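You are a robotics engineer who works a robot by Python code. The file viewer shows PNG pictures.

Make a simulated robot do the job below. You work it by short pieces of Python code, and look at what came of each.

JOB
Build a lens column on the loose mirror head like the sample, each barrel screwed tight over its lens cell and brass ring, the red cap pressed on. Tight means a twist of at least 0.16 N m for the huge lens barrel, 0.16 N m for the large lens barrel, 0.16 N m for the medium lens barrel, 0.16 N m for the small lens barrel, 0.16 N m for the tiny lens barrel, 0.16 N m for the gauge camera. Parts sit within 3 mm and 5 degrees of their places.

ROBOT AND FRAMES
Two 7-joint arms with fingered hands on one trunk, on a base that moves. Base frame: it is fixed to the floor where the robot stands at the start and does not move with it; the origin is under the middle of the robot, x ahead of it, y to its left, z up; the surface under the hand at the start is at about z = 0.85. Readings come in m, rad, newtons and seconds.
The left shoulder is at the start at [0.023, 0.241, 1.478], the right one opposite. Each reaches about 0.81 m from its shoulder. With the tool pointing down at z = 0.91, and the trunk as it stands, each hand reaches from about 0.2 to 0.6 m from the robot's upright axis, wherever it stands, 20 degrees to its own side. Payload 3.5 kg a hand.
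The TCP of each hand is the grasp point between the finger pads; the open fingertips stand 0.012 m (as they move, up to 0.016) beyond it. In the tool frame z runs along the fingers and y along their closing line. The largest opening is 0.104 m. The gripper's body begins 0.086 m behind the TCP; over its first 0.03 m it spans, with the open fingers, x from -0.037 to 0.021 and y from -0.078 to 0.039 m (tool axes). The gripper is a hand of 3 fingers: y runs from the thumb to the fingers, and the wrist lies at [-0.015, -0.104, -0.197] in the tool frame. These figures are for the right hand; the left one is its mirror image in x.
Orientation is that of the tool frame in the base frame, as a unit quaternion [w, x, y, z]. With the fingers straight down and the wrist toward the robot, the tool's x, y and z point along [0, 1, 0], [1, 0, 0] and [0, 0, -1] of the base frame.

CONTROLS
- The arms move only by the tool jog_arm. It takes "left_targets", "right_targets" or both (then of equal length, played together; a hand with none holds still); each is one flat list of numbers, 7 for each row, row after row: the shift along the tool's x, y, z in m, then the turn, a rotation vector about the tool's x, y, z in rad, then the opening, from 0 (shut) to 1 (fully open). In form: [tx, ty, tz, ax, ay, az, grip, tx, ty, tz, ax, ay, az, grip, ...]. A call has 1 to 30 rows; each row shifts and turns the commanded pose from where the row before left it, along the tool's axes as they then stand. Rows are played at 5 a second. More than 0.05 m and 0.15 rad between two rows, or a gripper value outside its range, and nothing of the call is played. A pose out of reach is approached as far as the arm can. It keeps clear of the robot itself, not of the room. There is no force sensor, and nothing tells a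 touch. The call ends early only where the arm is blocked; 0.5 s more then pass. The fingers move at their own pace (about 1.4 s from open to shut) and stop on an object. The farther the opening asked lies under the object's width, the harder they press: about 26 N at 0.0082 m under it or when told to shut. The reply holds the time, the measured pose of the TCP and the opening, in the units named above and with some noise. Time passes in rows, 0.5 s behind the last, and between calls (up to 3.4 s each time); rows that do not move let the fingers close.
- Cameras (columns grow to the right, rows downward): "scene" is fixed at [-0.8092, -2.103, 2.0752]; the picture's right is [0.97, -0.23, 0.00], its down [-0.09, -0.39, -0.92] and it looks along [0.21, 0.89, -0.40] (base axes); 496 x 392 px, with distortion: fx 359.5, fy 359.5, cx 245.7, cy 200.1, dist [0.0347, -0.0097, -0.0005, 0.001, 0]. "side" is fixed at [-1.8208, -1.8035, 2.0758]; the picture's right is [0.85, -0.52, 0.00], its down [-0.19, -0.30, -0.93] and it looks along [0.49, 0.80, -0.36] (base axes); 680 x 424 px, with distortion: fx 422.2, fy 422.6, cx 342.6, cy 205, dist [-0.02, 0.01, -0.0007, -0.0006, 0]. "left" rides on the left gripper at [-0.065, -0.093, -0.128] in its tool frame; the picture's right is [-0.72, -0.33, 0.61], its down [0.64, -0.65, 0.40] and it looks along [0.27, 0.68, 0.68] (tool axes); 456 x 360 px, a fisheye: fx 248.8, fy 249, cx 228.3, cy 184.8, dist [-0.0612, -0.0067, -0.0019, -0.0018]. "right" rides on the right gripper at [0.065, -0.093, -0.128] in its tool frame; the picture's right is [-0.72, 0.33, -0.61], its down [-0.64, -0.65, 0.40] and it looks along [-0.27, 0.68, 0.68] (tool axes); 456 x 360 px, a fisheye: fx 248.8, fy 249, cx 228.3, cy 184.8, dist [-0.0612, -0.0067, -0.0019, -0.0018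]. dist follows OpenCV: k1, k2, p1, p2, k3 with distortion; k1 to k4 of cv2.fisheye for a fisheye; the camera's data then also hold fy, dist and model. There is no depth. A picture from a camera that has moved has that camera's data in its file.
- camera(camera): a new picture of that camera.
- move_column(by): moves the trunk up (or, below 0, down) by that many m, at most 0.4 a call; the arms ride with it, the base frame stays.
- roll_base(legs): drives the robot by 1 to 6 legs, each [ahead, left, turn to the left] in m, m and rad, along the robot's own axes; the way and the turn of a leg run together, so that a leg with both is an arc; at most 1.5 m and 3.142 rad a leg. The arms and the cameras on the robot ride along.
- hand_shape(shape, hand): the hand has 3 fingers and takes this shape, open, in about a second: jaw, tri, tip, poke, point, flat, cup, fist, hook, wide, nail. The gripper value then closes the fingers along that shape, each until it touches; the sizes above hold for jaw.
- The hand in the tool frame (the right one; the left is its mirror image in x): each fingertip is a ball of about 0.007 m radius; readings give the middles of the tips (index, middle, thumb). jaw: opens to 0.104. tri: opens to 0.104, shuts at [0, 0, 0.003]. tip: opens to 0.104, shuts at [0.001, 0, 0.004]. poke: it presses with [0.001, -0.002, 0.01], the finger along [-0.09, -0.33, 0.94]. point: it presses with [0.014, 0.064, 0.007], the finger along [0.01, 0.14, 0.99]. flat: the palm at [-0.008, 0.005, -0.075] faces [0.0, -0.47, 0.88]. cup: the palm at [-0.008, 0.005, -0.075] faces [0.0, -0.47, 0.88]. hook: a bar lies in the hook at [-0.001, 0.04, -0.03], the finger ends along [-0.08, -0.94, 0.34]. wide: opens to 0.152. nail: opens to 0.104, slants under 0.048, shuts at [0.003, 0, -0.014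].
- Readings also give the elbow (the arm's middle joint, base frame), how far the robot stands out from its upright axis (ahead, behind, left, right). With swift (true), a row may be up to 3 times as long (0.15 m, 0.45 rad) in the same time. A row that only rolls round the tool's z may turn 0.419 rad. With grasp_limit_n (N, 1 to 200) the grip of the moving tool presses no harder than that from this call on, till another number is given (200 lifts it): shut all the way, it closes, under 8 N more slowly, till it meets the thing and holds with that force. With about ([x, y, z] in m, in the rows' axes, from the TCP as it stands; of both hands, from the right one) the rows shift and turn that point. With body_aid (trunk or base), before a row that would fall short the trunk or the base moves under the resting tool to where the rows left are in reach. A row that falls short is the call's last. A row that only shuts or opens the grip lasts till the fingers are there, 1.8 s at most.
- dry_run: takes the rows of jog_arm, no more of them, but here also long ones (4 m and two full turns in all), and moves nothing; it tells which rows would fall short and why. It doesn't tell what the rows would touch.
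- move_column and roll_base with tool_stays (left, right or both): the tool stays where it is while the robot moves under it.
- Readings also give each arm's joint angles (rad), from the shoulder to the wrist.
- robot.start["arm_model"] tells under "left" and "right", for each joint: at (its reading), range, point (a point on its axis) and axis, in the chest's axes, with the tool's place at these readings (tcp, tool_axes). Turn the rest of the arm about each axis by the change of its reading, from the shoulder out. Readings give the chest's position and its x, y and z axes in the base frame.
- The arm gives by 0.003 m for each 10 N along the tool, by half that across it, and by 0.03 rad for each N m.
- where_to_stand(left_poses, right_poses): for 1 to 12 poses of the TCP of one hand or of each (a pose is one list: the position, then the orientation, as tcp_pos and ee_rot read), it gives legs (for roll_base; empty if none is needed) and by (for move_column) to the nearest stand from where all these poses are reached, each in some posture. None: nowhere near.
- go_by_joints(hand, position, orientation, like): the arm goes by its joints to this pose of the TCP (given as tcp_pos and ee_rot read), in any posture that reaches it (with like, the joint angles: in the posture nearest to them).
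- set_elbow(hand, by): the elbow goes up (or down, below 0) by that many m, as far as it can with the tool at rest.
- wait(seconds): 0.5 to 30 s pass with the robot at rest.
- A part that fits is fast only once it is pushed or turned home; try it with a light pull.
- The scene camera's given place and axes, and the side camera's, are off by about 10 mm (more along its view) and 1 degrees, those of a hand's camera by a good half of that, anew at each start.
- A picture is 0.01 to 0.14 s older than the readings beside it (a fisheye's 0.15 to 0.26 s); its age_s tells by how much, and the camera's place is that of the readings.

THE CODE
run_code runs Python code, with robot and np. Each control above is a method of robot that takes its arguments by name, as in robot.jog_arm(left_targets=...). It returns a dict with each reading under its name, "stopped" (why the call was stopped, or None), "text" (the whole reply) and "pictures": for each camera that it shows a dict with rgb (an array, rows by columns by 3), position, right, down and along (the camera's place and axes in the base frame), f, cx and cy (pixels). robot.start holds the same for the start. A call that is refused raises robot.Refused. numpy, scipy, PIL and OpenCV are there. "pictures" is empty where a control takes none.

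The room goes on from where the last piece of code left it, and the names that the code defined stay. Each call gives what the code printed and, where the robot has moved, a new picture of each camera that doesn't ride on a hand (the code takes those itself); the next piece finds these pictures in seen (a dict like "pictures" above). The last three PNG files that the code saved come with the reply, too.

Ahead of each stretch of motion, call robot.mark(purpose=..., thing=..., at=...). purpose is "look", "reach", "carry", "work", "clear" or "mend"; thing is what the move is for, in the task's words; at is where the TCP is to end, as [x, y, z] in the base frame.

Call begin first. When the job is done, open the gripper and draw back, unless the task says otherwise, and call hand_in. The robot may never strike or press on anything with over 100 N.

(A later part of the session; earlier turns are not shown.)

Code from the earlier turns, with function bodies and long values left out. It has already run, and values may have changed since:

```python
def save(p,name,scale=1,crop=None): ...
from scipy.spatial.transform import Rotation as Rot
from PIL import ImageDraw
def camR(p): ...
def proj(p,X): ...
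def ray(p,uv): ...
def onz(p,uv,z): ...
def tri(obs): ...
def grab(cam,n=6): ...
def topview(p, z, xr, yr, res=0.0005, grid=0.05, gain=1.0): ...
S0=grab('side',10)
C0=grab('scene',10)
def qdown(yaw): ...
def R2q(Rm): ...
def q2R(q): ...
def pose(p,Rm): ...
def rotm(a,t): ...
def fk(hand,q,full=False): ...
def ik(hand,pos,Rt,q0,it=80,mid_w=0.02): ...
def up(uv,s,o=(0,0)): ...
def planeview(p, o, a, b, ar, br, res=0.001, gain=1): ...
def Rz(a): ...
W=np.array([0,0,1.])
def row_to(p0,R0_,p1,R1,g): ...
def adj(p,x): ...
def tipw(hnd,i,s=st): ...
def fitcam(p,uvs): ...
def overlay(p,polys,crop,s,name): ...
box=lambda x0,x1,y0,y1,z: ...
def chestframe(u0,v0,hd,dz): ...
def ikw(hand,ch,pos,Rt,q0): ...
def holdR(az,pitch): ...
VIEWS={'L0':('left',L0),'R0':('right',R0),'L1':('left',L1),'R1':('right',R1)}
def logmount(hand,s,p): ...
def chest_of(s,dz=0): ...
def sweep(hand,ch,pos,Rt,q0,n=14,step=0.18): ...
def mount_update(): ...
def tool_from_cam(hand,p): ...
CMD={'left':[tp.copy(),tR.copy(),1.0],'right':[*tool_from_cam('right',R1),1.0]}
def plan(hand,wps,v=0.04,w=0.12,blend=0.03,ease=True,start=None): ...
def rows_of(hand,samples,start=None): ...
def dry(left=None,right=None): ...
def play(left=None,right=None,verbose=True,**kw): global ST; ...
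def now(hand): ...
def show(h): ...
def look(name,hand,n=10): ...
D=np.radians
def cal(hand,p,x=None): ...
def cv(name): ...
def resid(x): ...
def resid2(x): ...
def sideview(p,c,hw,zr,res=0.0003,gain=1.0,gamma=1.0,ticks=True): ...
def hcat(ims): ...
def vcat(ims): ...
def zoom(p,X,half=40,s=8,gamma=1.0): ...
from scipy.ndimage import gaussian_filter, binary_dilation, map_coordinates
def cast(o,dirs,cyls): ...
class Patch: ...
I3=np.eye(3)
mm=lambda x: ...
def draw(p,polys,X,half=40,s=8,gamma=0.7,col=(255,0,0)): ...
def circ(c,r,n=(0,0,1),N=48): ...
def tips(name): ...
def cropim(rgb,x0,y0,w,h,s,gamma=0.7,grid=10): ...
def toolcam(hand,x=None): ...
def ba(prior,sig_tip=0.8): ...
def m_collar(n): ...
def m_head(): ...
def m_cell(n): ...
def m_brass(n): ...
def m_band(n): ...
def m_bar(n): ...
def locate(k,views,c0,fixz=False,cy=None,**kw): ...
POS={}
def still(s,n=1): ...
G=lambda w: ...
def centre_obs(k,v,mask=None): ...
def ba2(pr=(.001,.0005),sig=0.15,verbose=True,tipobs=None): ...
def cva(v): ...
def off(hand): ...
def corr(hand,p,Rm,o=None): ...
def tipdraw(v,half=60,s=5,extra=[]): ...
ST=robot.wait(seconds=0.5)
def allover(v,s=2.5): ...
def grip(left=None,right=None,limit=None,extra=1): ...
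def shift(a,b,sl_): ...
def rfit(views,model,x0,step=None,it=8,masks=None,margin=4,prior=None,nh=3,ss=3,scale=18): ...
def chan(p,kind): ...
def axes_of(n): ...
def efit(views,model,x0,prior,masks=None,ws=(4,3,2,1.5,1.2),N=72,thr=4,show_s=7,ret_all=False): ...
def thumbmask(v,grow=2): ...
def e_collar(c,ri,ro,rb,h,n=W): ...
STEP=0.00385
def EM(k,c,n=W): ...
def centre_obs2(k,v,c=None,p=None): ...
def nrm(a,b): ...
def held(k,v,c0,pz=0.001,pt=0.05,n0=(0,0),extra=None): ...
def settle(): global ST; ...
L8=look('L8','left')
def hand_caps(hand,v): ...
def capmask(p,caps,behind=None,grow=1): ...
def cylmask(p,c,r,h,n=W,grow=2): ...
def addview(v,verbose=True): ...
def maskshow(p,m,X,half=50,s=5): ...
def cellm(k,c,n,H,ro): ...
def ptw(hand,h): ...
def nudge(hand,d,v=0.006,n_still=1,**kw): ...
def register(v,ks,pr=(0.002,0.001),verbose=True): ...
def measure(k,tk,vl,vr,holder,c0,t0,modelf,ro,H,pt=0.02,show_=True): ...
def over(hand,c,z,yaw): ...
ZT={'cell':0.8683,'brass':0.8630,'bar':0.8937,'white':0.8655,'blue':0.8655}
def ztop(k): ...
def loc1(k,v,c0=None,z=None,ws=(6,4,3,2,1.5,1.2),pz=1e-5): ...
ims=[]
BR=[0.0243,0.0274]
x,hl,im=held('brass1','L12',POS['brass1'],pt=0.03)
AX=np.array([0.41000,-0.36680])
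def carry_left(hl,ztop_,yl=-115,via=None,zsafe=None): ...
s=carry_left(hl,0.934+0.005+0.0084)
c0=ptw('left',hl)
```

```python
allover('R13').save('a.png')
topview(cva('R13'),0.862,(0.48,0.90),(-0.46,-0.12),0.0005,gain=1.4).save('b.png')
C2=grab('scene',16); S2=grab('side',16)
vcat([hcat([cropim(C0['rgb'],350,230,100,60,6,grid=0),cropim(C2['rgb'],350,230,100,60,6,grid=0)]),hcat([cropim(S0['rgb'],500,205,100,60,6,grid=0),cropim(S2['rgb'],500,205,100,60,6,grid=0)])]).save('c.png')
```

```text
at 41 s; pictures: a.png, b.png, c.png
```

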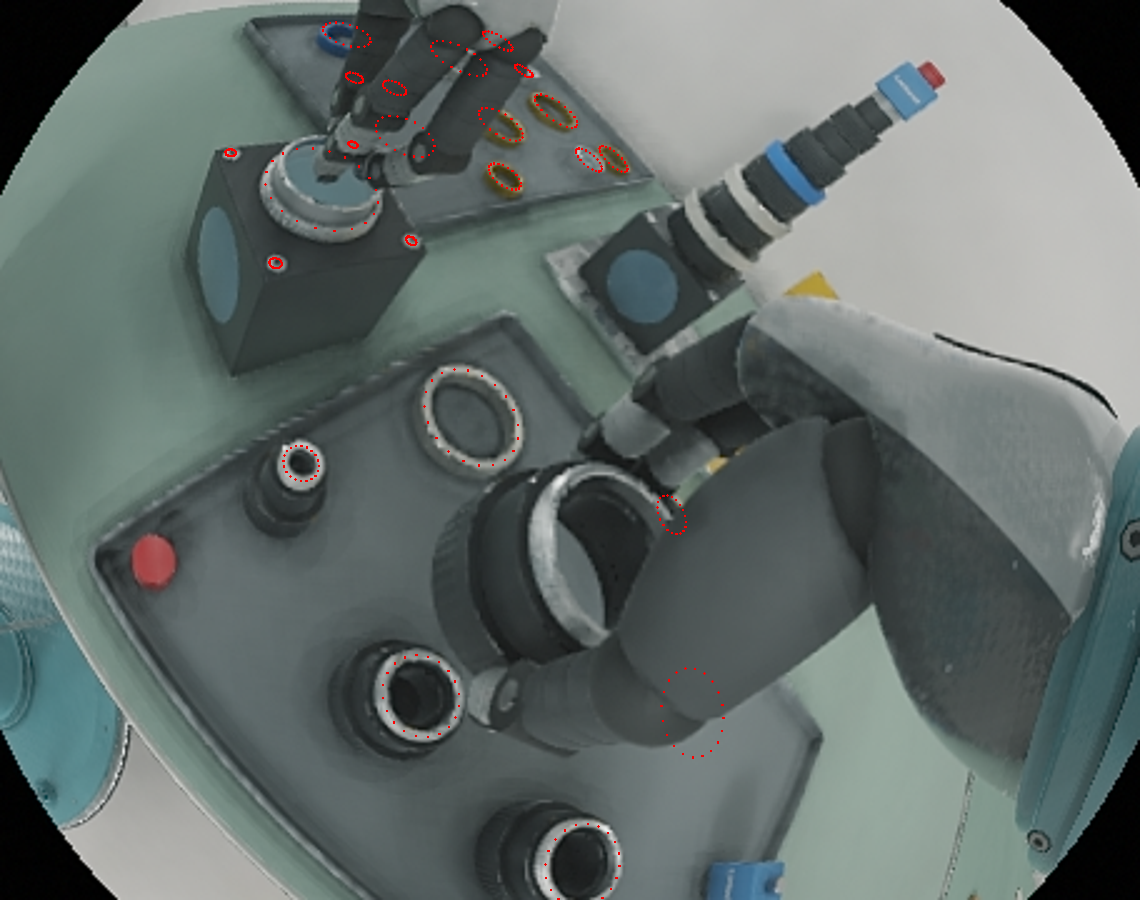

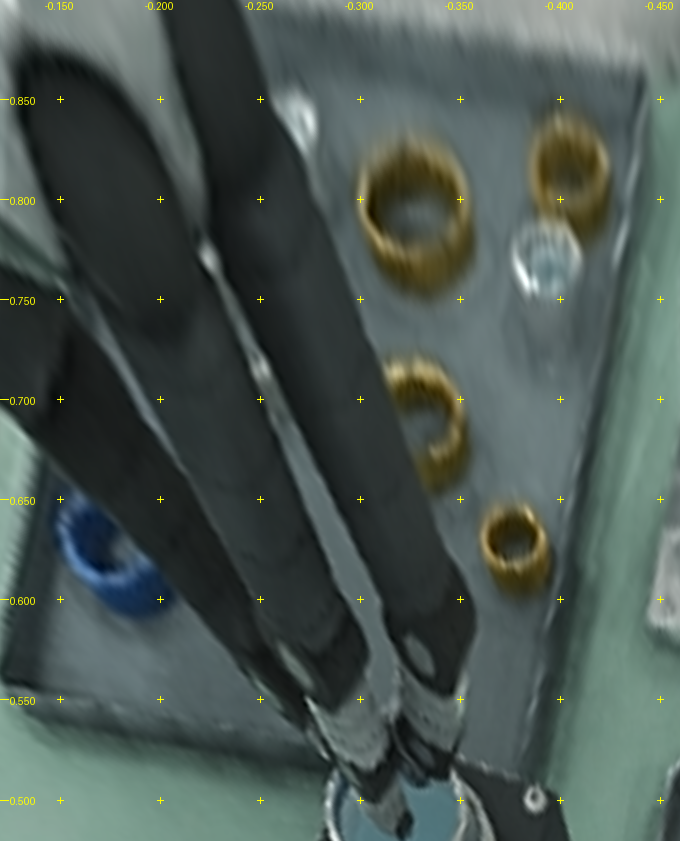

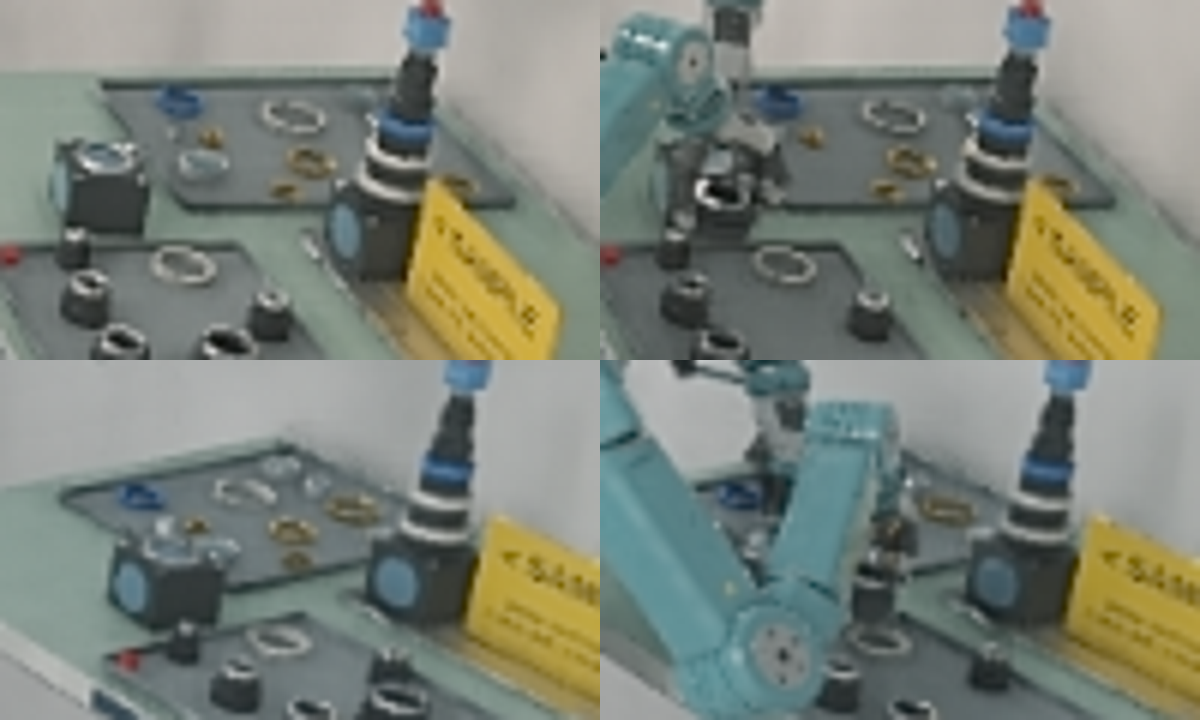

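```python
ims=[]
for k,v,d in[('brass1','L12',0),('brass1','L11',0),('brass3','L11',2*STEP),('brass5','L6',4*STEP),('brass5','L4',4*STEP)]:
    f=lambda x:EM(k,x[:3])+[(x[:3]-[0,0,x[3]],W,BR[0]-d,1,'far','brass'),(x[:3]-[0,0,x[3]],W,BR[1]-d,-1,'near','brass')]
    c0=loc1(k,v)[0]
    x,sd,q,im=efit([cv(v)],f,[*c0,0.008],[.01,.01,.003,.004],masks=[thumbmask(v)],ws=(4,3,2,1.5),thr=2); tp_,Rt=tool_from_cam('left',VIEWS[v][1]); print(k,v,mm(x),mm(sd),q,'tool',mm(Rt.T@(x[:3]-tp_))); ims.append(im)
hcat(ims[:4]).save('a.png')
tl,Rl_=tool_from_cam('left',L8)
T=tips('L8'); p=cva('R8'); i1=draw(p,[circ(t,0.007,t-p['position'],24) for t in T],T[0],30,10)
T=tips('R8'); p=cva('L8'); i2=draw(p,[circ(t,0.007,t-p['position'],24) for t in T],T[2],30,10)
hcat([i1,i2]).save('b.png')
```

```text
brass1 L12 [ 801.94 -329.89  863.  ] (74, 0.33)
brass1 L12 [ 802.14 -329.94  862.72    6.96] [0.25 0.06 0.31 0.13] (113, 0.25) tool [ 1.62 -0.91  2.95]
brass1 L11 [ 799.7  -330.22  863.  ] (100, 0.34)
brass1 L11 [ 7.9977e+02 -3.3023e+02  8.6288e+02  5.6000e-01] [0.14 0.06 0.23 0.12] (164, 0.29) tool [-1.2  -3.71 33.44]
brass3 L11 [ 812.02 -404.94  863.  ] (142, 0.23)
brass3 L11 [ 8.1163e+02 -4.0480e+02  8.6356e+02  4.4000e-01] [0.17 0.08 0.25 0.1 ] (215, 0.17) tool [-67.1   33.15  32.76]
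brass5 L6 [ 616.53 -259.36  863.  ] (144, 0.25)
brass5 L6 [ 614.92 -259.13  864.71    7.31] [0.47 0.1  0.5  0.14] (198, 0.16) tool [ 58.94 -46.99   2.74]
brass5 L4 [ 616.71 -259.22  863.  ] (144, 0.23)
brass5 L4 [ 6.1515e+02 -2.5891e+02  8.6514e+02  5.2000e-01] [0.42 0.1  0.57 0.13] (216, 0.13) tool [ 58.35 -45.05  40.49]
at 41 s; pictures: a.png, b.png
```

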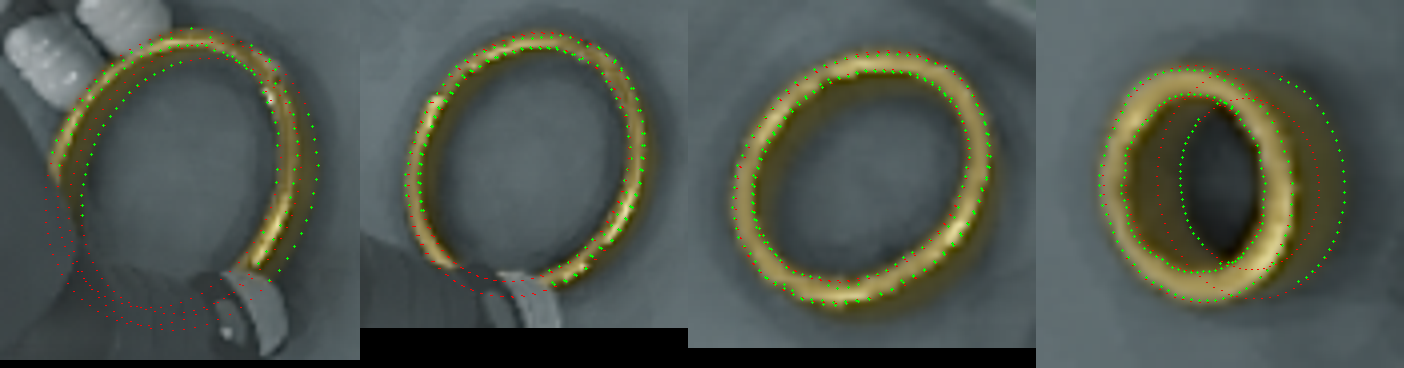

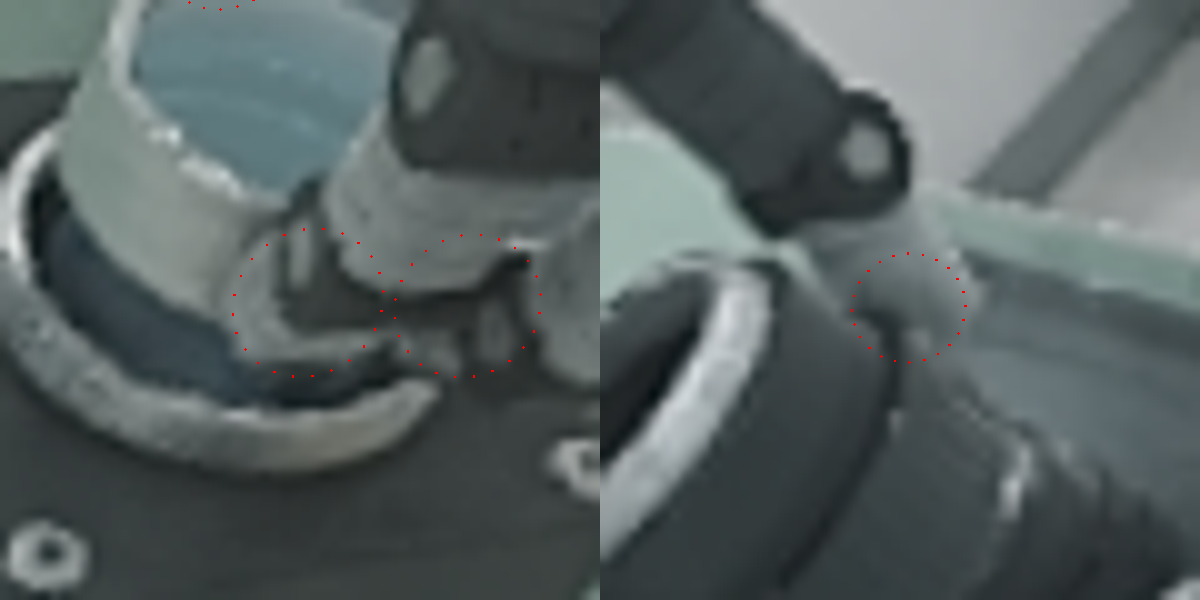

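```python
p,Rm,g=CMD['left']
tp_,tR=over('left',POS['brass1'],0.882,-20); tp_=tp_-[0.0015,0.002,0.0008]
CMD['left'][2]=0.0
sl=plan('left',[(p+[0,0,0.025],None,0.0),([0.56,-0.335,0.975],qdown(D(-80)),G(0.075)),(tp_+[-0.02,0,0.045],qdown(D(-23)),G(0.07)),(tp_+[0,0,0.02],tR,G(0.068)),(tp_,tR,G(0.068))])
robot.mark(purpose='mend',thing='brass ring for the huge lens barrel',at=[0.802,-0.331,0.863])
play(still(sl,1),verbose=False); settle(); show('left')
look('L14','left'); x,im=loc1('brass1','L14'); POS['brass1']=x; loc1('brass1','L14',pz=0.01); loc1('cell3','L14',pz=0.01); loc1('cell2','L14',pz=0.01);loc1('brass3','L14',pz=0.01); im.save('a.png')
o=off('left'); tgt=over('left',POS['brass1'],0.869,-20)
play(left=plan('left',[(*corr('left',*tgt,o),None)],v=0.007,ease=False))
for i in range(3):
    nudge('left',[0,0,-0.002],n_still=0); show('left'); print(ST['left_fingertips'],ST['left_tcp_pos'])
```

```text
left t 44.9 pos [ 0.8003 -0.3338  0.8836] meas-cmd mm [0.8 1.  2.4] rot mrad [-0.2 -4.1  1.8] w 0.0676 q [ 0.99  0.92 -1.06  1.34  0.67 -1.01  0.97]
brass1 L14 [ 796.58 -327.13  863.  ] (84, 0.27)
brass1 L14 [ 796.07 -327.16  863.78] (83, 0.25)
cell3 L14 [ 752.79 -396.47  870.21] (72, 0.28)
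cell2 L14 [ 833.66 -215.47  869.03] (72, 0.11)
brass3 L14 [ 812.49 -404.74  864.57] (141, 0.19)
left t 45.9 pos [ 0.7984 -0.3276  0.8674] meas-cmd mm [1.4 3.  0.8] rot mrad [ 2.5 -7.6  2.3] w 0.0676 q [ 0.96  0.92 -1.06  1.33  0.65 -0.98  0.98]
left t 46.5 pos [ 0.7994 -0.3283  0.8658] meas-cmd mm [2.4 2.3 1.3] rot mrad [ 0.2 -7.9  2.9] w 0.0676 q [ 0.96  0.92 -1.06  1.32  0.65 -0.97  0.98]
[[-0.0058, 0.0409, 0.0046], [0.0106, 0.0413, 0.0046], [-0.0001, -0.042, 0.0032]] [0.7991, -0.3287, 0.867]
left t 47.2 pos [ 0.7989 -0.3293  0.8658] meas-cmd mm [1.9 1.4 3.2] rot mrad [-0.9 -7.9  2.3] w 0.0671 q [ 0.96  0.91 -1.06  1.32  0.65 -0.97  0.98]
[[-0.0058, 0.0409, 0.0046], [0.0106, 0.0413, 0.0046], [-0.0001, -0.042, 0.0032]] [0.7994, -0.3284, 0.8659]
left t 47.6 pos [ 0.7991 -0.3292  0.8655] meas-cmd mm [2.1 1.4 4.9] rot mrad [-0.8 -6.9  3.3] w 0.0671 q [ 0.96  0.91 -1.06  1.32  0.65 -0.97  0.98]
[[-0.0058, 0.0409, 0.0046], [0.01, 0.0407, 0.0028], [-0.0001, -0.042, 0.0032]] [0.7998, -0.3283, 0.8656]
at 48 s; pictures: scene, side, a.png
```

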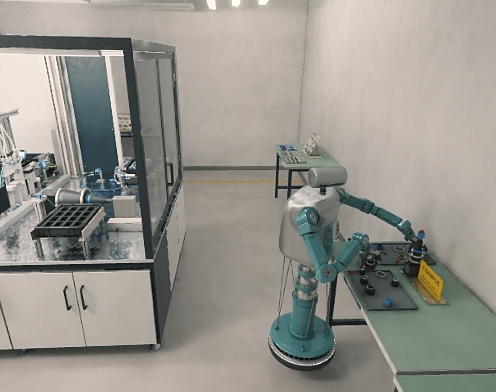

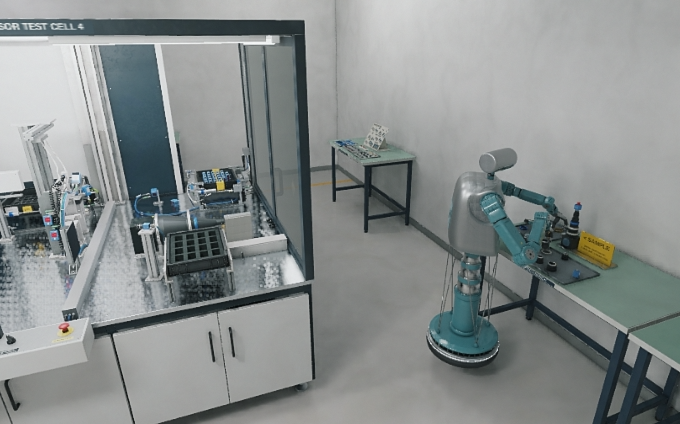

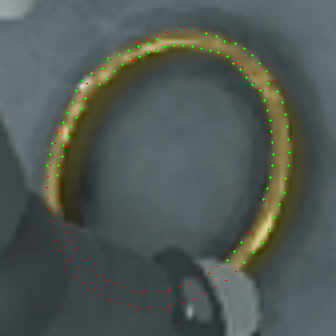

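```python
def handside(vcam,vhand,xo=0,res=0.00015,yr=(-0.07,0.07),zr=(-0.02,0.05)):
    hand,ph=VIEWS[vhand]; tp_,Rt=tool_from_cam(hand,ph); p=dict(cva(vcam)); p['rgb']=255*(np.clip(p['rgb'],0,255)/255)**0.6
    im=planeview(p,tp_+Rt[:,0]*xo,Rt[:,1],-Rt[:,2],yr,zr,res); d=ImageDraw.Draw(im)
    for t in ph['st'][hand+'_fingertips']:
        c=((t[1]-yr[0])/res,(zr[1]+t[2])/res); r=0.007/res; d.ellipse([c[0]-r,c[1]-r,c[0]+r,c[1]+r],outline=(255,0,0))
    v=Rt.T@(p['position']-tp_); d.text((5,5),'%s %s'%(vcam,np.round(v,2)),fill=(255,255,0))
    return im
vcat([handside('L8','R8'),handside('L13','R13')]).save('a.png')
vcat([handside('R4','L4'),handside('R8','L8')]).save('b.png')
look('L15','left'); hcat([tipdraw('L15',60,5),tipdraw('L13',60,5)]).save('c.png')
```

```text
at 48 s; pictures: a.png, b.png, c.png
```

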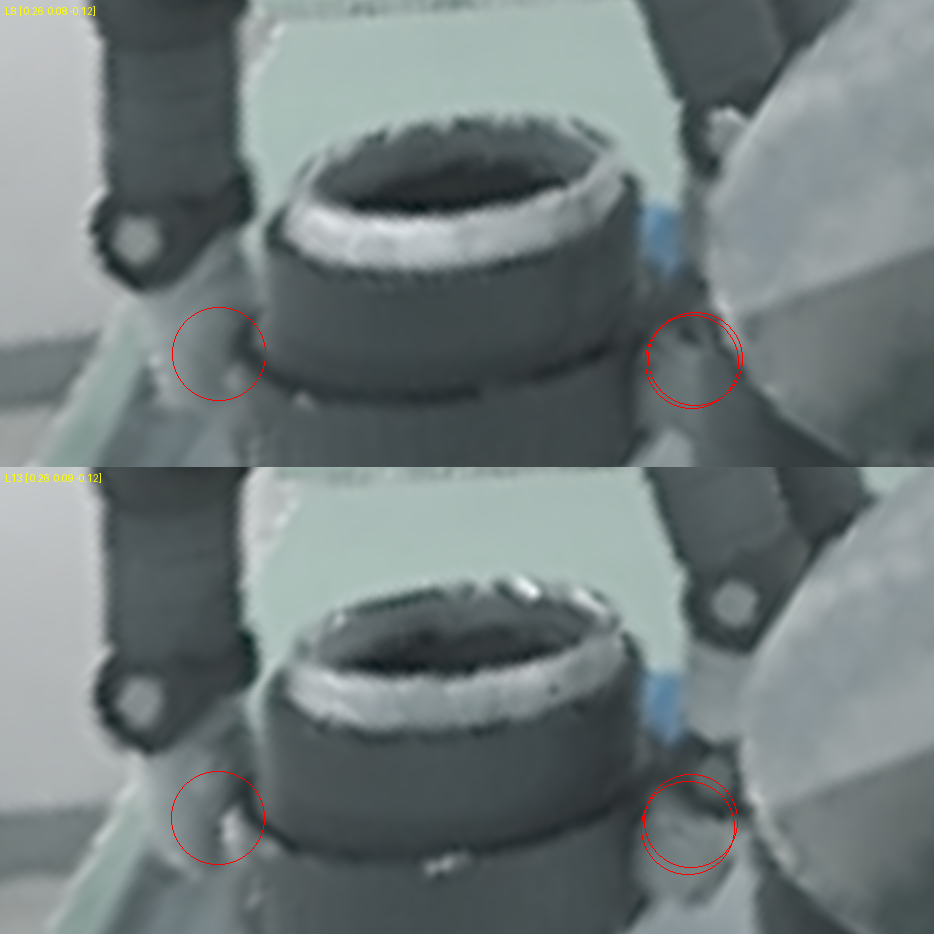

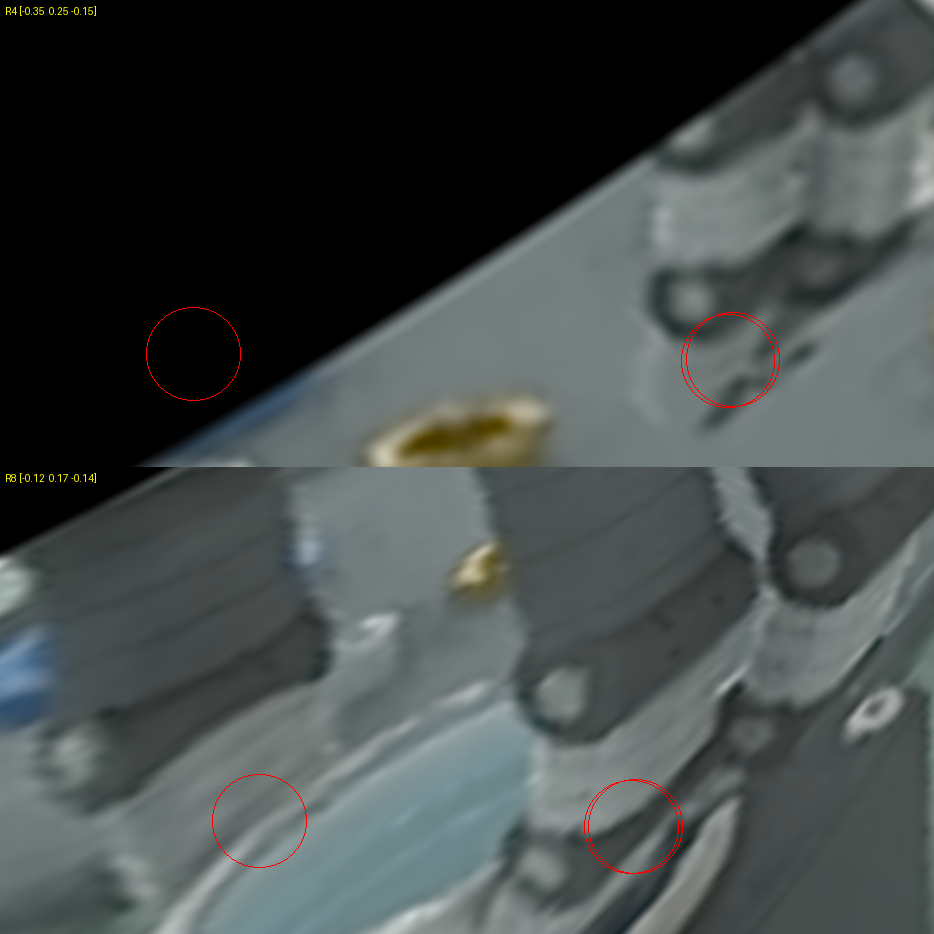

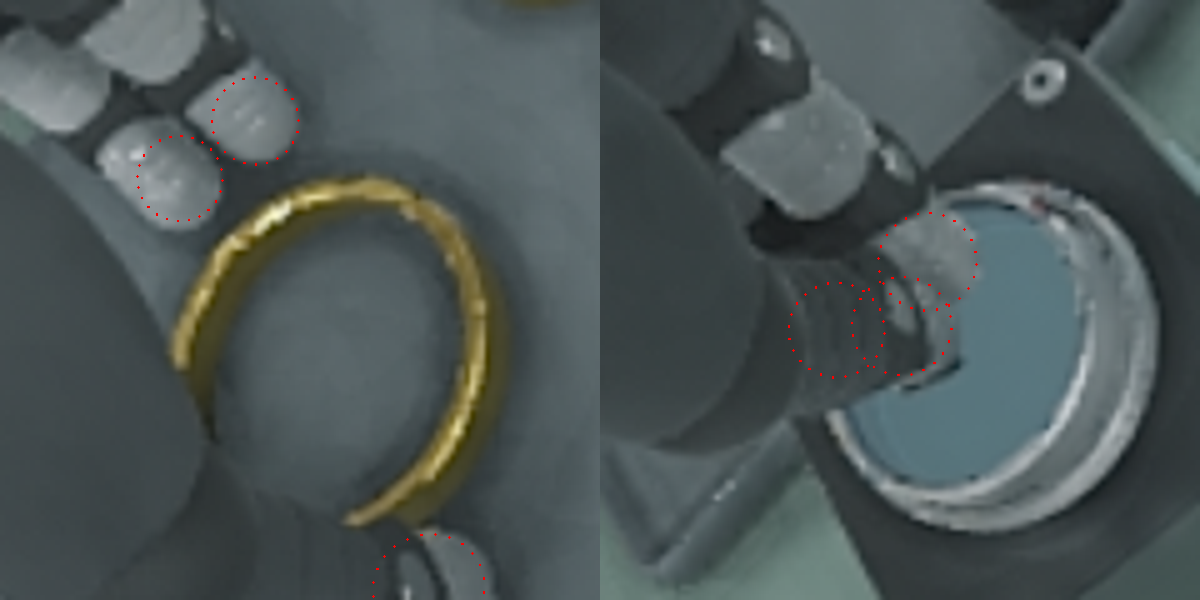

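```python
p,Rm,g=CMD['left']; Rt_=Rm@rotm([1,0,0],-0.015)
play(left=[(p+[0,0,0.0008],Rt_,g),(p+[0,0,0.0008],Rt_,0.0),(p+[0,0,0.0008],Rt_,0.0)],grasp_limit_n=6)
print(ST['left_fingertips'])
look('L16','left'); x,hl,im=held('brass1','L16',POS['brass1'],pt=0.02)
hcat([im,tipdraw('L16',55,6)]).save('a.png')
```

```text
left t 48.7 pos [ 0.799  -0.3297  0.8659] meas-cmd mm [2.  0.9 4.5] rot mrad [ 1.3 -0.   3.1] w 0.052 q [ 0.96  0.91 -1.06  1.32  0.64 -0.96  0.99]
[[-0.0064, 0.0304, 0.0038], [0.0109, 0.0298, 0.0043], [0.0, -0.0379, 0.0028]]
brass1 world [ 797.19 -327.09  862.98] tilt mrad [  5.79 -17.03] sd [0.65 0.08 0.81 7.64 7.87] (80, 0.24) in tool [ 1.89 -2.61  2.89] [-14.01  21.92]
at 49 s; pictures: scene, side, a.png
```

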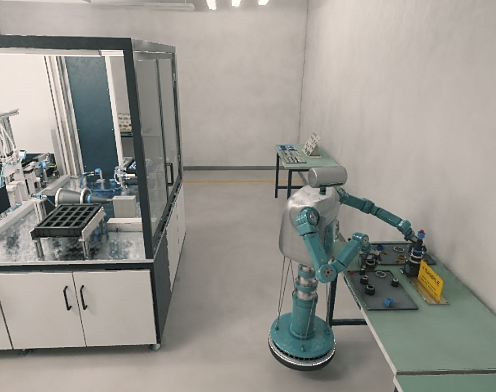

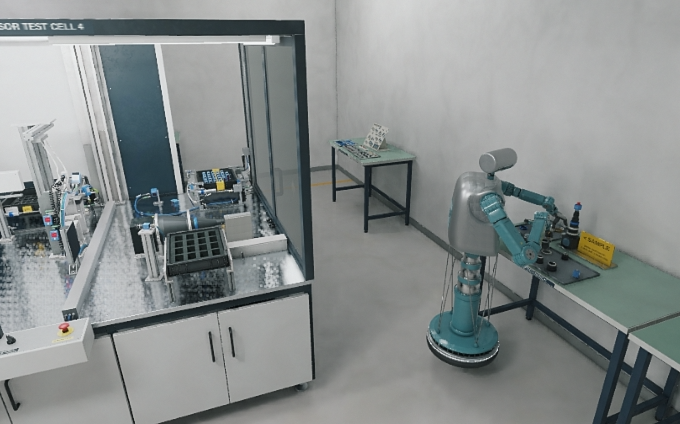

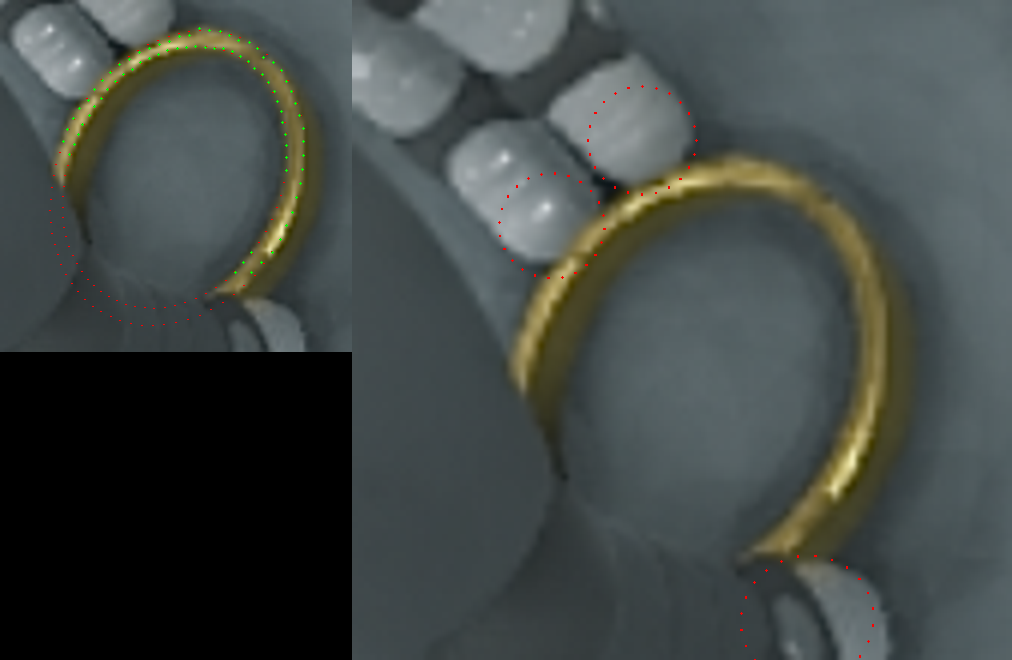

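```python
nudge('left',[0,0,0.0022],v=0.0011,n_still=2); show('left'); print(ST['left_fingertips'])
look('L17','left'); x,hl,im=held('brass1','L17',POS['brass1'],pt=0.02)
hcat([im,tipdraw('L17',55,6)]).save('a.png')
```

```text
left t 49.7 pos [ 0.7979 -0.3284  0.8656] meas-cmd mm [0.9 2.2 2.1] rot mrad [ 2.4 -0.8  2.8] w 0.0472 q [ 0.95  0.92 -1.06  1.33  0.64 -0.97  0.99]
[[-0.0049, 0.0276, 0.004], [0.0111, 0.0288, 0.0034], [0.0004, -0.0357, 0.003]]
brass1 world [ 793.45 -325.52  863.78] tilt mrad [ 7.63 -6.37] sd [ 1.11  0.1   1.39 12.02  8.63] (77, 0.28) in tool [ 1.23 -5.17  1.79] [-2.03 20.38]
at 50 s; pictures: scene, side, a.png
```

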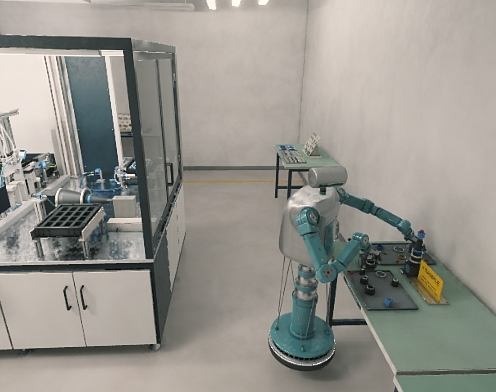

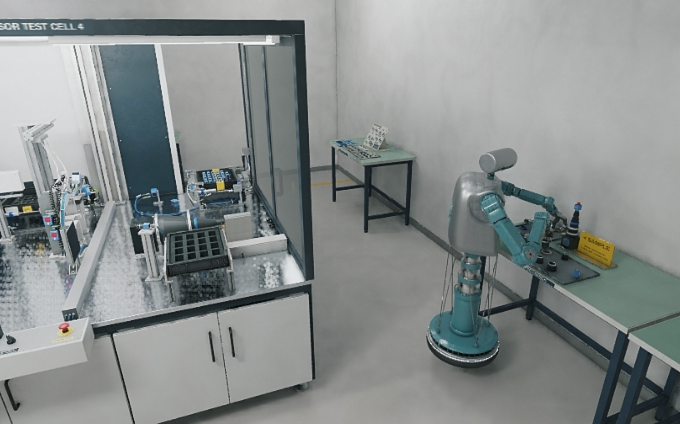

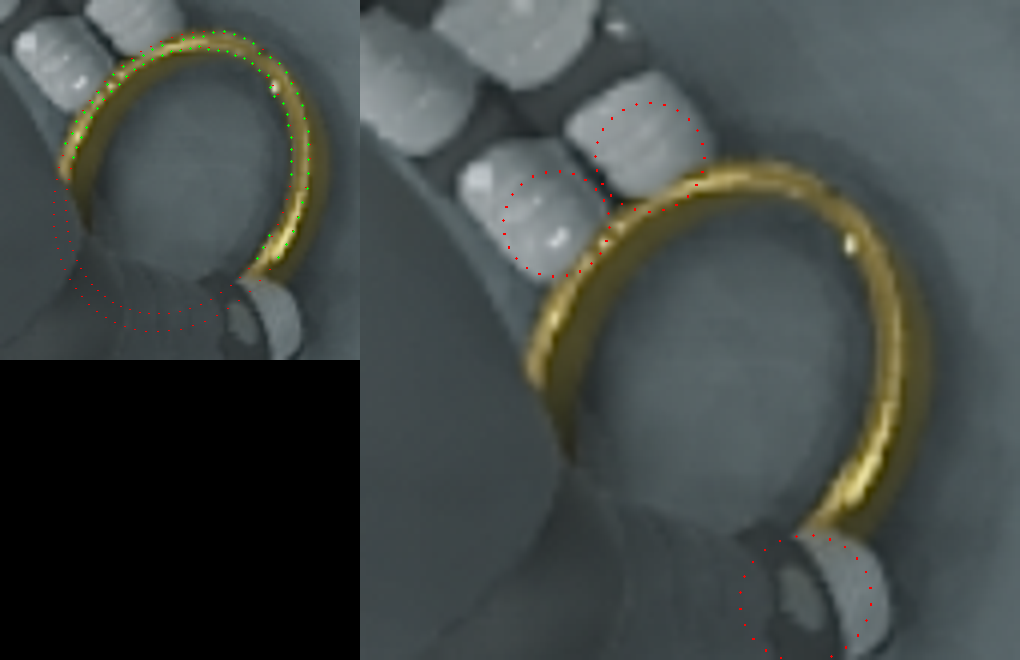

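```python
nudge('left',[0,0,0.013],v=0.0045,n_still=1); settle(); show('left'); print(ST['left_fingertips'])
look('L18','left'); x,hl2,im=held('brass1','L18',ptw('left',hl),pz=0.004,pt=0.05)
hcat([im,tipdraw('L18',55,6)]).save('a.png')
```

```text
left t 51.2 pos [ 0.7992 -0.3286  0.8776] meas-cmd mm [2.2 2.  1.1] rot mrad [ 3.7 -3.3  3.2] w 0.0467 q [ 0.96  0.93 -1.05  1.36  0.65 -1.    0.99]
[[-0.0049, 0.0276, 0.004], [0.0111, 0.0288, 0.0034], [0.0004, -0.0357, 0.003]]
brass1 world [ 793.03 -325.89  878.05] tilt mrad [36.53 17.34] sd [ 1.44  0.12  1.79 14.95  7.94] (74, 0.25) in tool [ 0.48 -6.7  -0.5 ] [32.18 41.31]
at 51 s; pictures: scene, side, a.png
```

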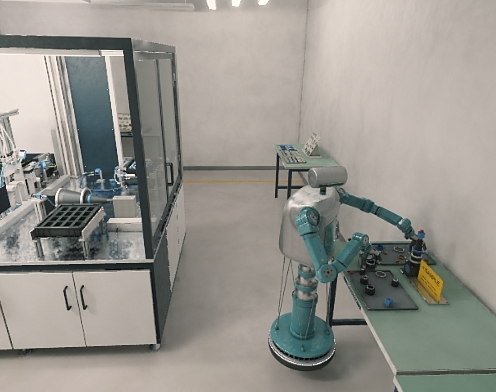

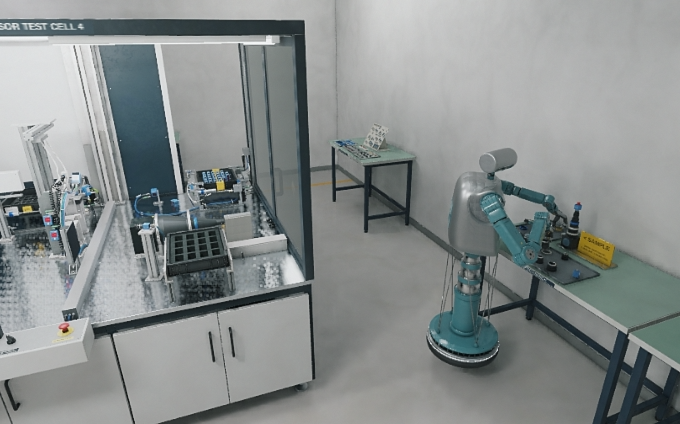

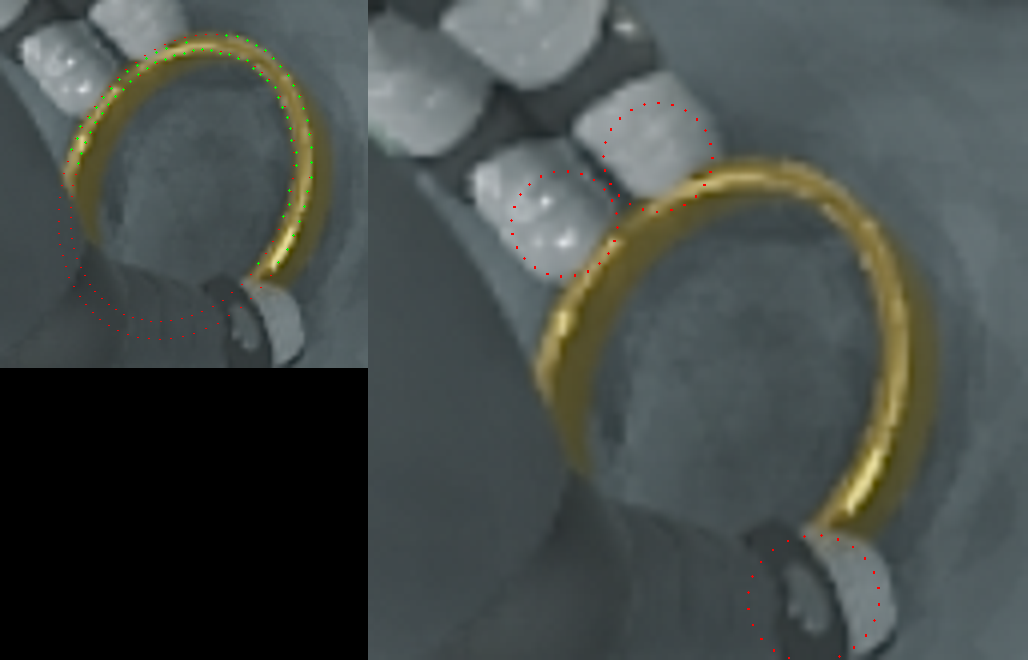

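```python
hl=np.array([0.0016,-0.0046,0.0026])
def carry_left(hl,ztop_,yl=-115,via=None,zsafe=None,tilt=0.0,lift=0.035,v=0.035):
    p=CMD['left'][0]; Rw=qdown(D(yl))@rotm([1,0,0],tilt)
    tgt=np.r_[AX,ztop_]-Rw@hl; tc,Rc=corr('left',tgt,Rw,(OFFL,np.eye(3)))
    zs=zsafe or tc[2]+0.028
    y0=np.degrees(np.arctan2(CMD['left'][1][1,1],CMD['left'][1][0,1]))
    wps=[(p+[0,0,lift],None,None),(via if via is not None else [0.545,-0.335,zs],qdown(D(yl*0.65+y0*0.35)),None),(np.r_[tc[:2],zs],Rc,None),(tc+[0,0,0.004],Rc,None)]
    s=plan('left',wps,v=v,blend=0.018)
    return s+[(tc,Rc,s[-1][2])]
OFFL=np.array([0.0022,0.0002,-0.0005])
s=carry_left(hl,0.934+0.005+0.0078,tilt=-0.015,lift=0.02,v=0.028); dry(s)
robot.mark(purpose='carry',thing='brass ring for the huge lens barrel',at=[0.407,-0.370,0.936])
play(still(s,1),verbose=False); settle(); show('left')
look('L19','left'); look('R19','right')
register('L19',['s1','s3','s4','bar3','bar5']); register('R19',['s2','s3','s4','bar3','bar5','whiteB'])
c0=ptw('left',hl)
hcat([zoom(cva('L19'),c0,55,5,.7),zoom(cva('R19'),c0,40,7,.7)]).save('b.png')
```

```text
dry every row is in reach
left t 55.7 pos [ 0.4049 -0.37    0.9494] meas-cmd mm [ 0.4  0.4 -0.5] rot mrad [ 1.2  0.9 -0.2] w 0.0468 q [ 0.98  1.03 -1.21  2.34  1.15 -0.97  0.01]
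L19 pre px [[0.42, 0.1], [-0.3, 0.26], [-0.57, 0.06], [0.2, 0.07], [-0.26, 0.12]] adj [ 0.6   3.51  0.16  0.76 -0.48 -0.36] post 0.4
R19 pre px [[-0.48, 0.3], [-0.35, 0.27], [-0.21, -0.12], [0.06, 0.47], [-0.28, 0.3], [-0.23, 0.27]] adj [ 0.43  1.94  0.86 -0.12 -0.27  0.36] post 0.24
at 56 s; pictures: scene, side, b.png
```

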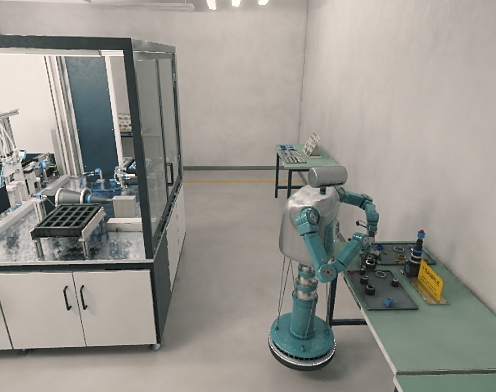

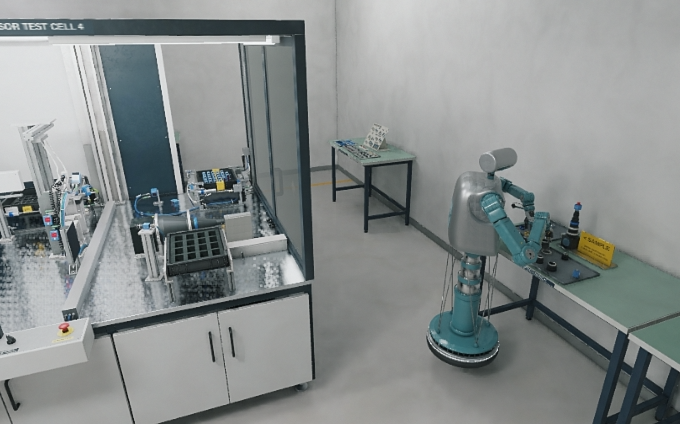

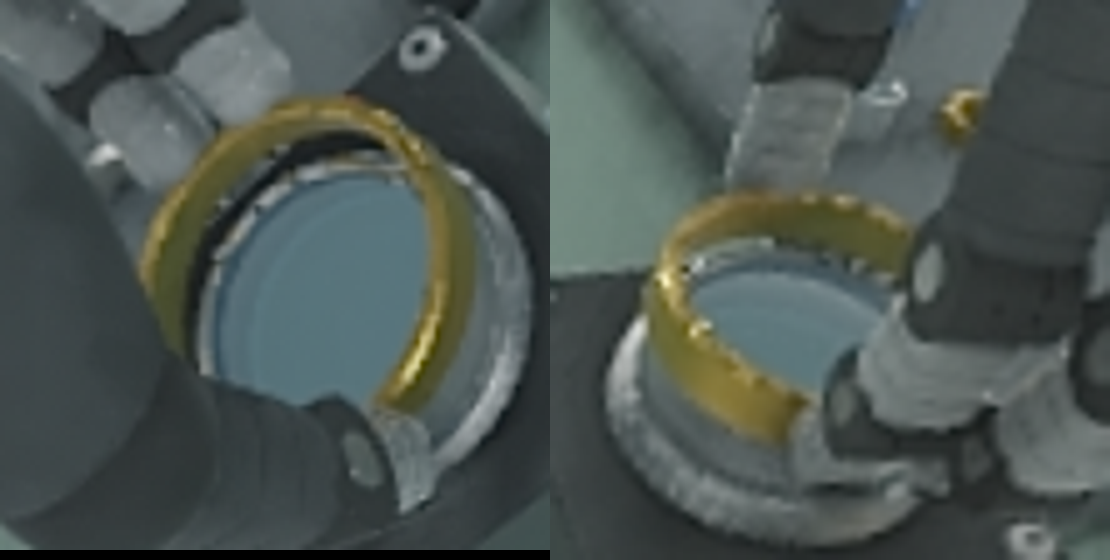

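```python
def ringm(c,n,ri,ro,H,ch='brass'):
    c=np.array(c); return [(c,n,ro,-1,'far',ch),(c-H*n,n,ro,-1,'near',ch),(c,n,ri,1,'near',ch),(c-H*n,n,ri,1,'far',ch)]
ps=[cva('L19'),cva('R19')]; mk=[thumbmask('L19'),capmask(ps[1],hand_caps('left','L19'),c0,grow=2)]
x,sd,q,i1=efit(ps,lambda x:ringm(x[:3],nrm(x[3],x[4]),x[5],x[6],x[7]),[*c0,0,0,0.0243,0.0276,0.008],[.005,.005,.005,.05,.05,.001,.001,.002],masks=mk,ws=(3,2,1.5,1.2),thr=2); print(mm(x),mm(sd),q)
def colmask(p,ch='brass',thr=18,grow=2): return binary_dilation(chan(p,ch)>thr,iterations=grow)
mk2=[m|colmask(p) for m,p in zip(mk,ps)]
y,sd,q,i2=efit(ps,lambda x:EM('cell1',x[:3])+[c for c in EM('head',x[:3]-[0,0,0.0087])[2:]],[*AX,0.934],[.002,.002,.001],masks=mk2,ws=(3,2,1.5,1.2)); print(mm(y),mm(sd),q)
n=nrm(x[3],x[4]); print('bottom-target',mm(x[:3]-x[7]*n-y))
vcat([i1,i2]).save('a.png')
```

```text
[ 408.98 -367.6   945.63   33.34    7.63   24.68   27.24    8.  ] [0.18 0.11 0.19 6.02 4.86 0.2  0.16 0.25] (163, 0.22)
[ 410.3  -366.91  933.66] [0.1  0.1  0.12] (74, 0.26)
bottom-target [-1.59 -0.75  3.98]
at 56 s; pictures: a.png
```

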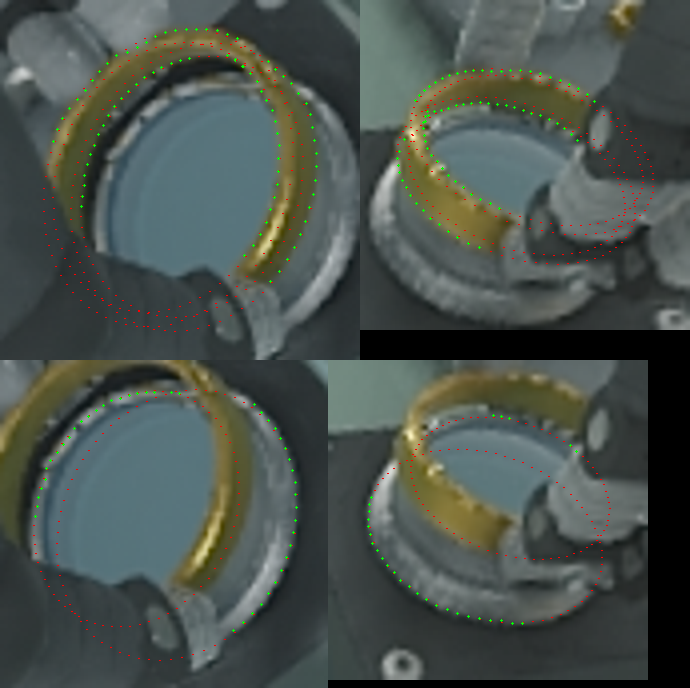

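```python
def align(hand,pt,n,target,k=1.0,v=0.004,n_still=1,**kw):
    n=np.array(n,float); ax=np.cross(n,W)*k; dR=Rot.from_rotvec(ax).as_matrix(); p,Rm,g=CMD[hand]; pm=now(hand)[0]
    d=(np.array(target)-pt)+(dR-I3)@(pm-pt)
    s=plan(hand,[(p+d,dR@Rm,None)],v=v,w=0.03,ease=False); return play(**{hand:still(s,n_still)},verbose=False,**kw)
NV=[19]
def look2(ksl=None,ksr=None,n=8):
    NV[0]+=1; vl,vr='L%d'%NV[0],'R%d'%NV[0]; look(vl,'left',n); look(vr,'right',n)
    if ksl: register(vl,ksl,verbose=False)
    if ksr: register(vr,ksr,verbose=False)
    return vl,vr
def meas_brass(i,vl,vr,c0,t0,tk):
    d=STEP*(i-1); ps=[cva(vl),cva(vr)]; mk=[thumbmask(vl),thumbmask(vr)|capmask(ps[1],hand_caps('left',vl),c0,grow=2)]
    x,sd,q,i1=efit(ps,lambda x:ringm(x[:3],nrm(x[3],x[4]),0.0246-d,0.0273-d,0.008),[*c0,0,0],[.005,.005,.005,.05,.05],masks=mk,ws=(4,3,2,1.5,1.2),thr=2)
    mk2=[m|colmask(p) for m,p in zip(mk,ps)]
    y,sd2,q2,i2=efit(ps,lambda x:EM('cell%d'%i,x[:3])+EM(tk,x[:3]-[0,0,0.0087])[2:],t0,[.002,.002,.0007],masks=mk2,ws=(3,2,1.5,1.2))
    n=nrm(x[3],x[4]); bot=x[:3]-0.008*n; print('ring top',mm(x[:3]),'tilt',mm(x[3:]),q,'cell',mm(y),q2,'bottom-target',mm(bot-y)); vcat([i1,i2]).save('a.png')
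    return bot,n,y
align('left',x[:3]-0.008*n,n,y+[0,0,0.0012],k=0.9); settle(); show('left')
KL=['s1','s3','s4','bar3','bar5']; KR=['s2','s3','s4','bar3','bar5','whiteB']
vl,vr=look2(KL,KR)
bot,n,y=meas_brass(1,vl,vr,y+[0,0,0.0092],y,'head')
```

```text
left t 57.0 pos [ 0.4064 -0.3673  0.946 ] meas-cmd mm [ 0.8  2.5 -1. ] rot mrad [ 6.2 -2.2 -2.2] w 0.0472 q [ 0.98  1.02 -1.22  2.35  1.11 -1.    0.04]
ring top [ 410.29 -366.07  943.16] tilt [-4.09 10.01] (151, 0.3) cell [ 410.45 -366.44  933.45] (85, 0.34) bottom-target [-0.13  0.29  1.71]
at 57 s; pictures: scene, side, a.png
```

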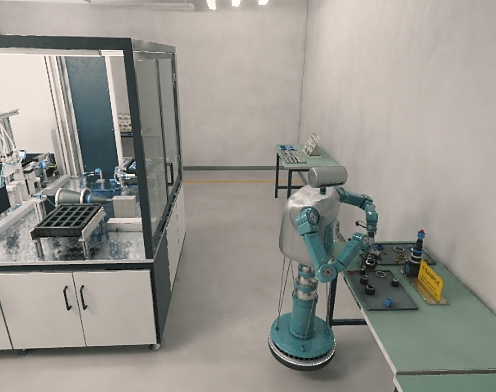

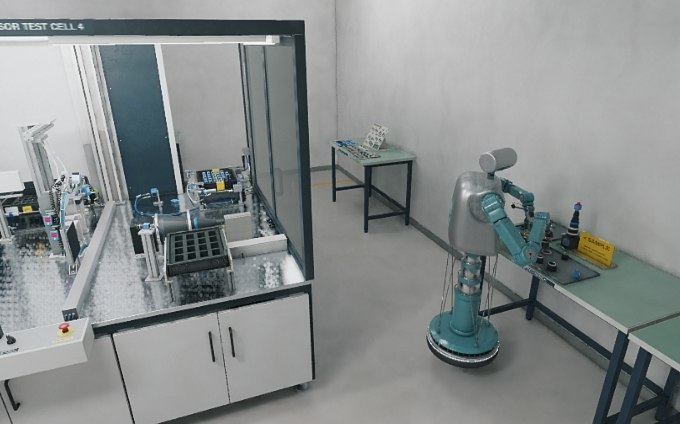

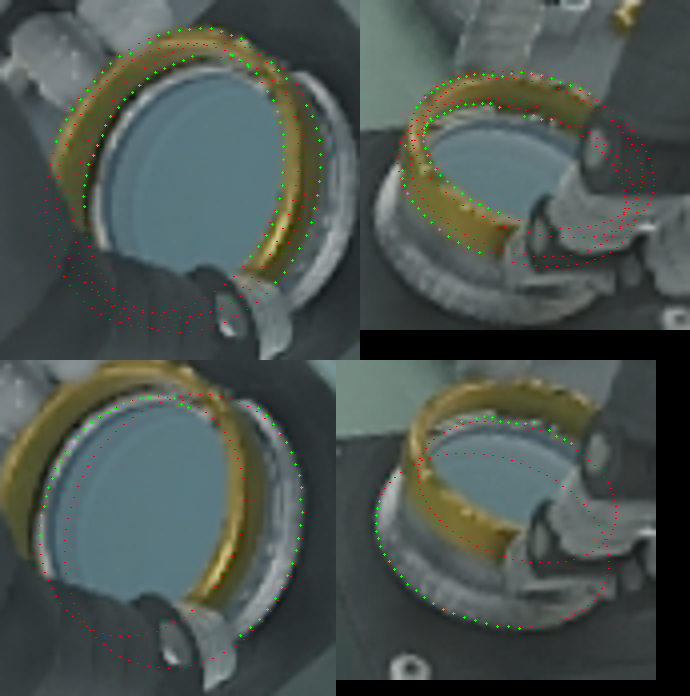

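```python
nudge('left',[0.0001,-0.0002,-0.0098],v=0.0025); settle(); show('left')
vl,vr=look2(KL,KR)
def ring_only(i,vl,vr,c0):
    d=STEP*(i-1); ps=[cva(vl),cva(vr)]; mk=[thumbmask(vl),thumbmask(vr)|capmask(ps[1],hand_caps('left',vl),c0,grow=2)]
    x,sd,q,i1=efit(ps,lambda x:[ringm(x[:3],nrm(x[3],x[4]),0.0246-d,0.0273-d,0.008)[j] for j in(0,1,2)],[*c0,0,0],[.005,.005,.005,.05,.05],masks=mk,ws=(4,3,2,1.5,1.2),thr=2)
    print('ring top',mm(x[:3]),'tilt',mm(x[3:]),q); i1.save('a.png'); return x
x=ring_only(1,vl,vr,y)
```

```text
left t 58.5 pos [ 0.4055 -0.3691  0.9381] meas-cmd mm [-0.3  0.9  0.9] rot mrad [ 4.9 -1.3 -2.8] w 0.0473 q [ 0.96  1.01 -1.23  2.34  1.09 -0.98  0.03]
ring top [ 410.61 -366.23  934.46] tilt [-18.5    6.42] (114, 0.23)
at 59 s; pictures: scene, side, a.png
```

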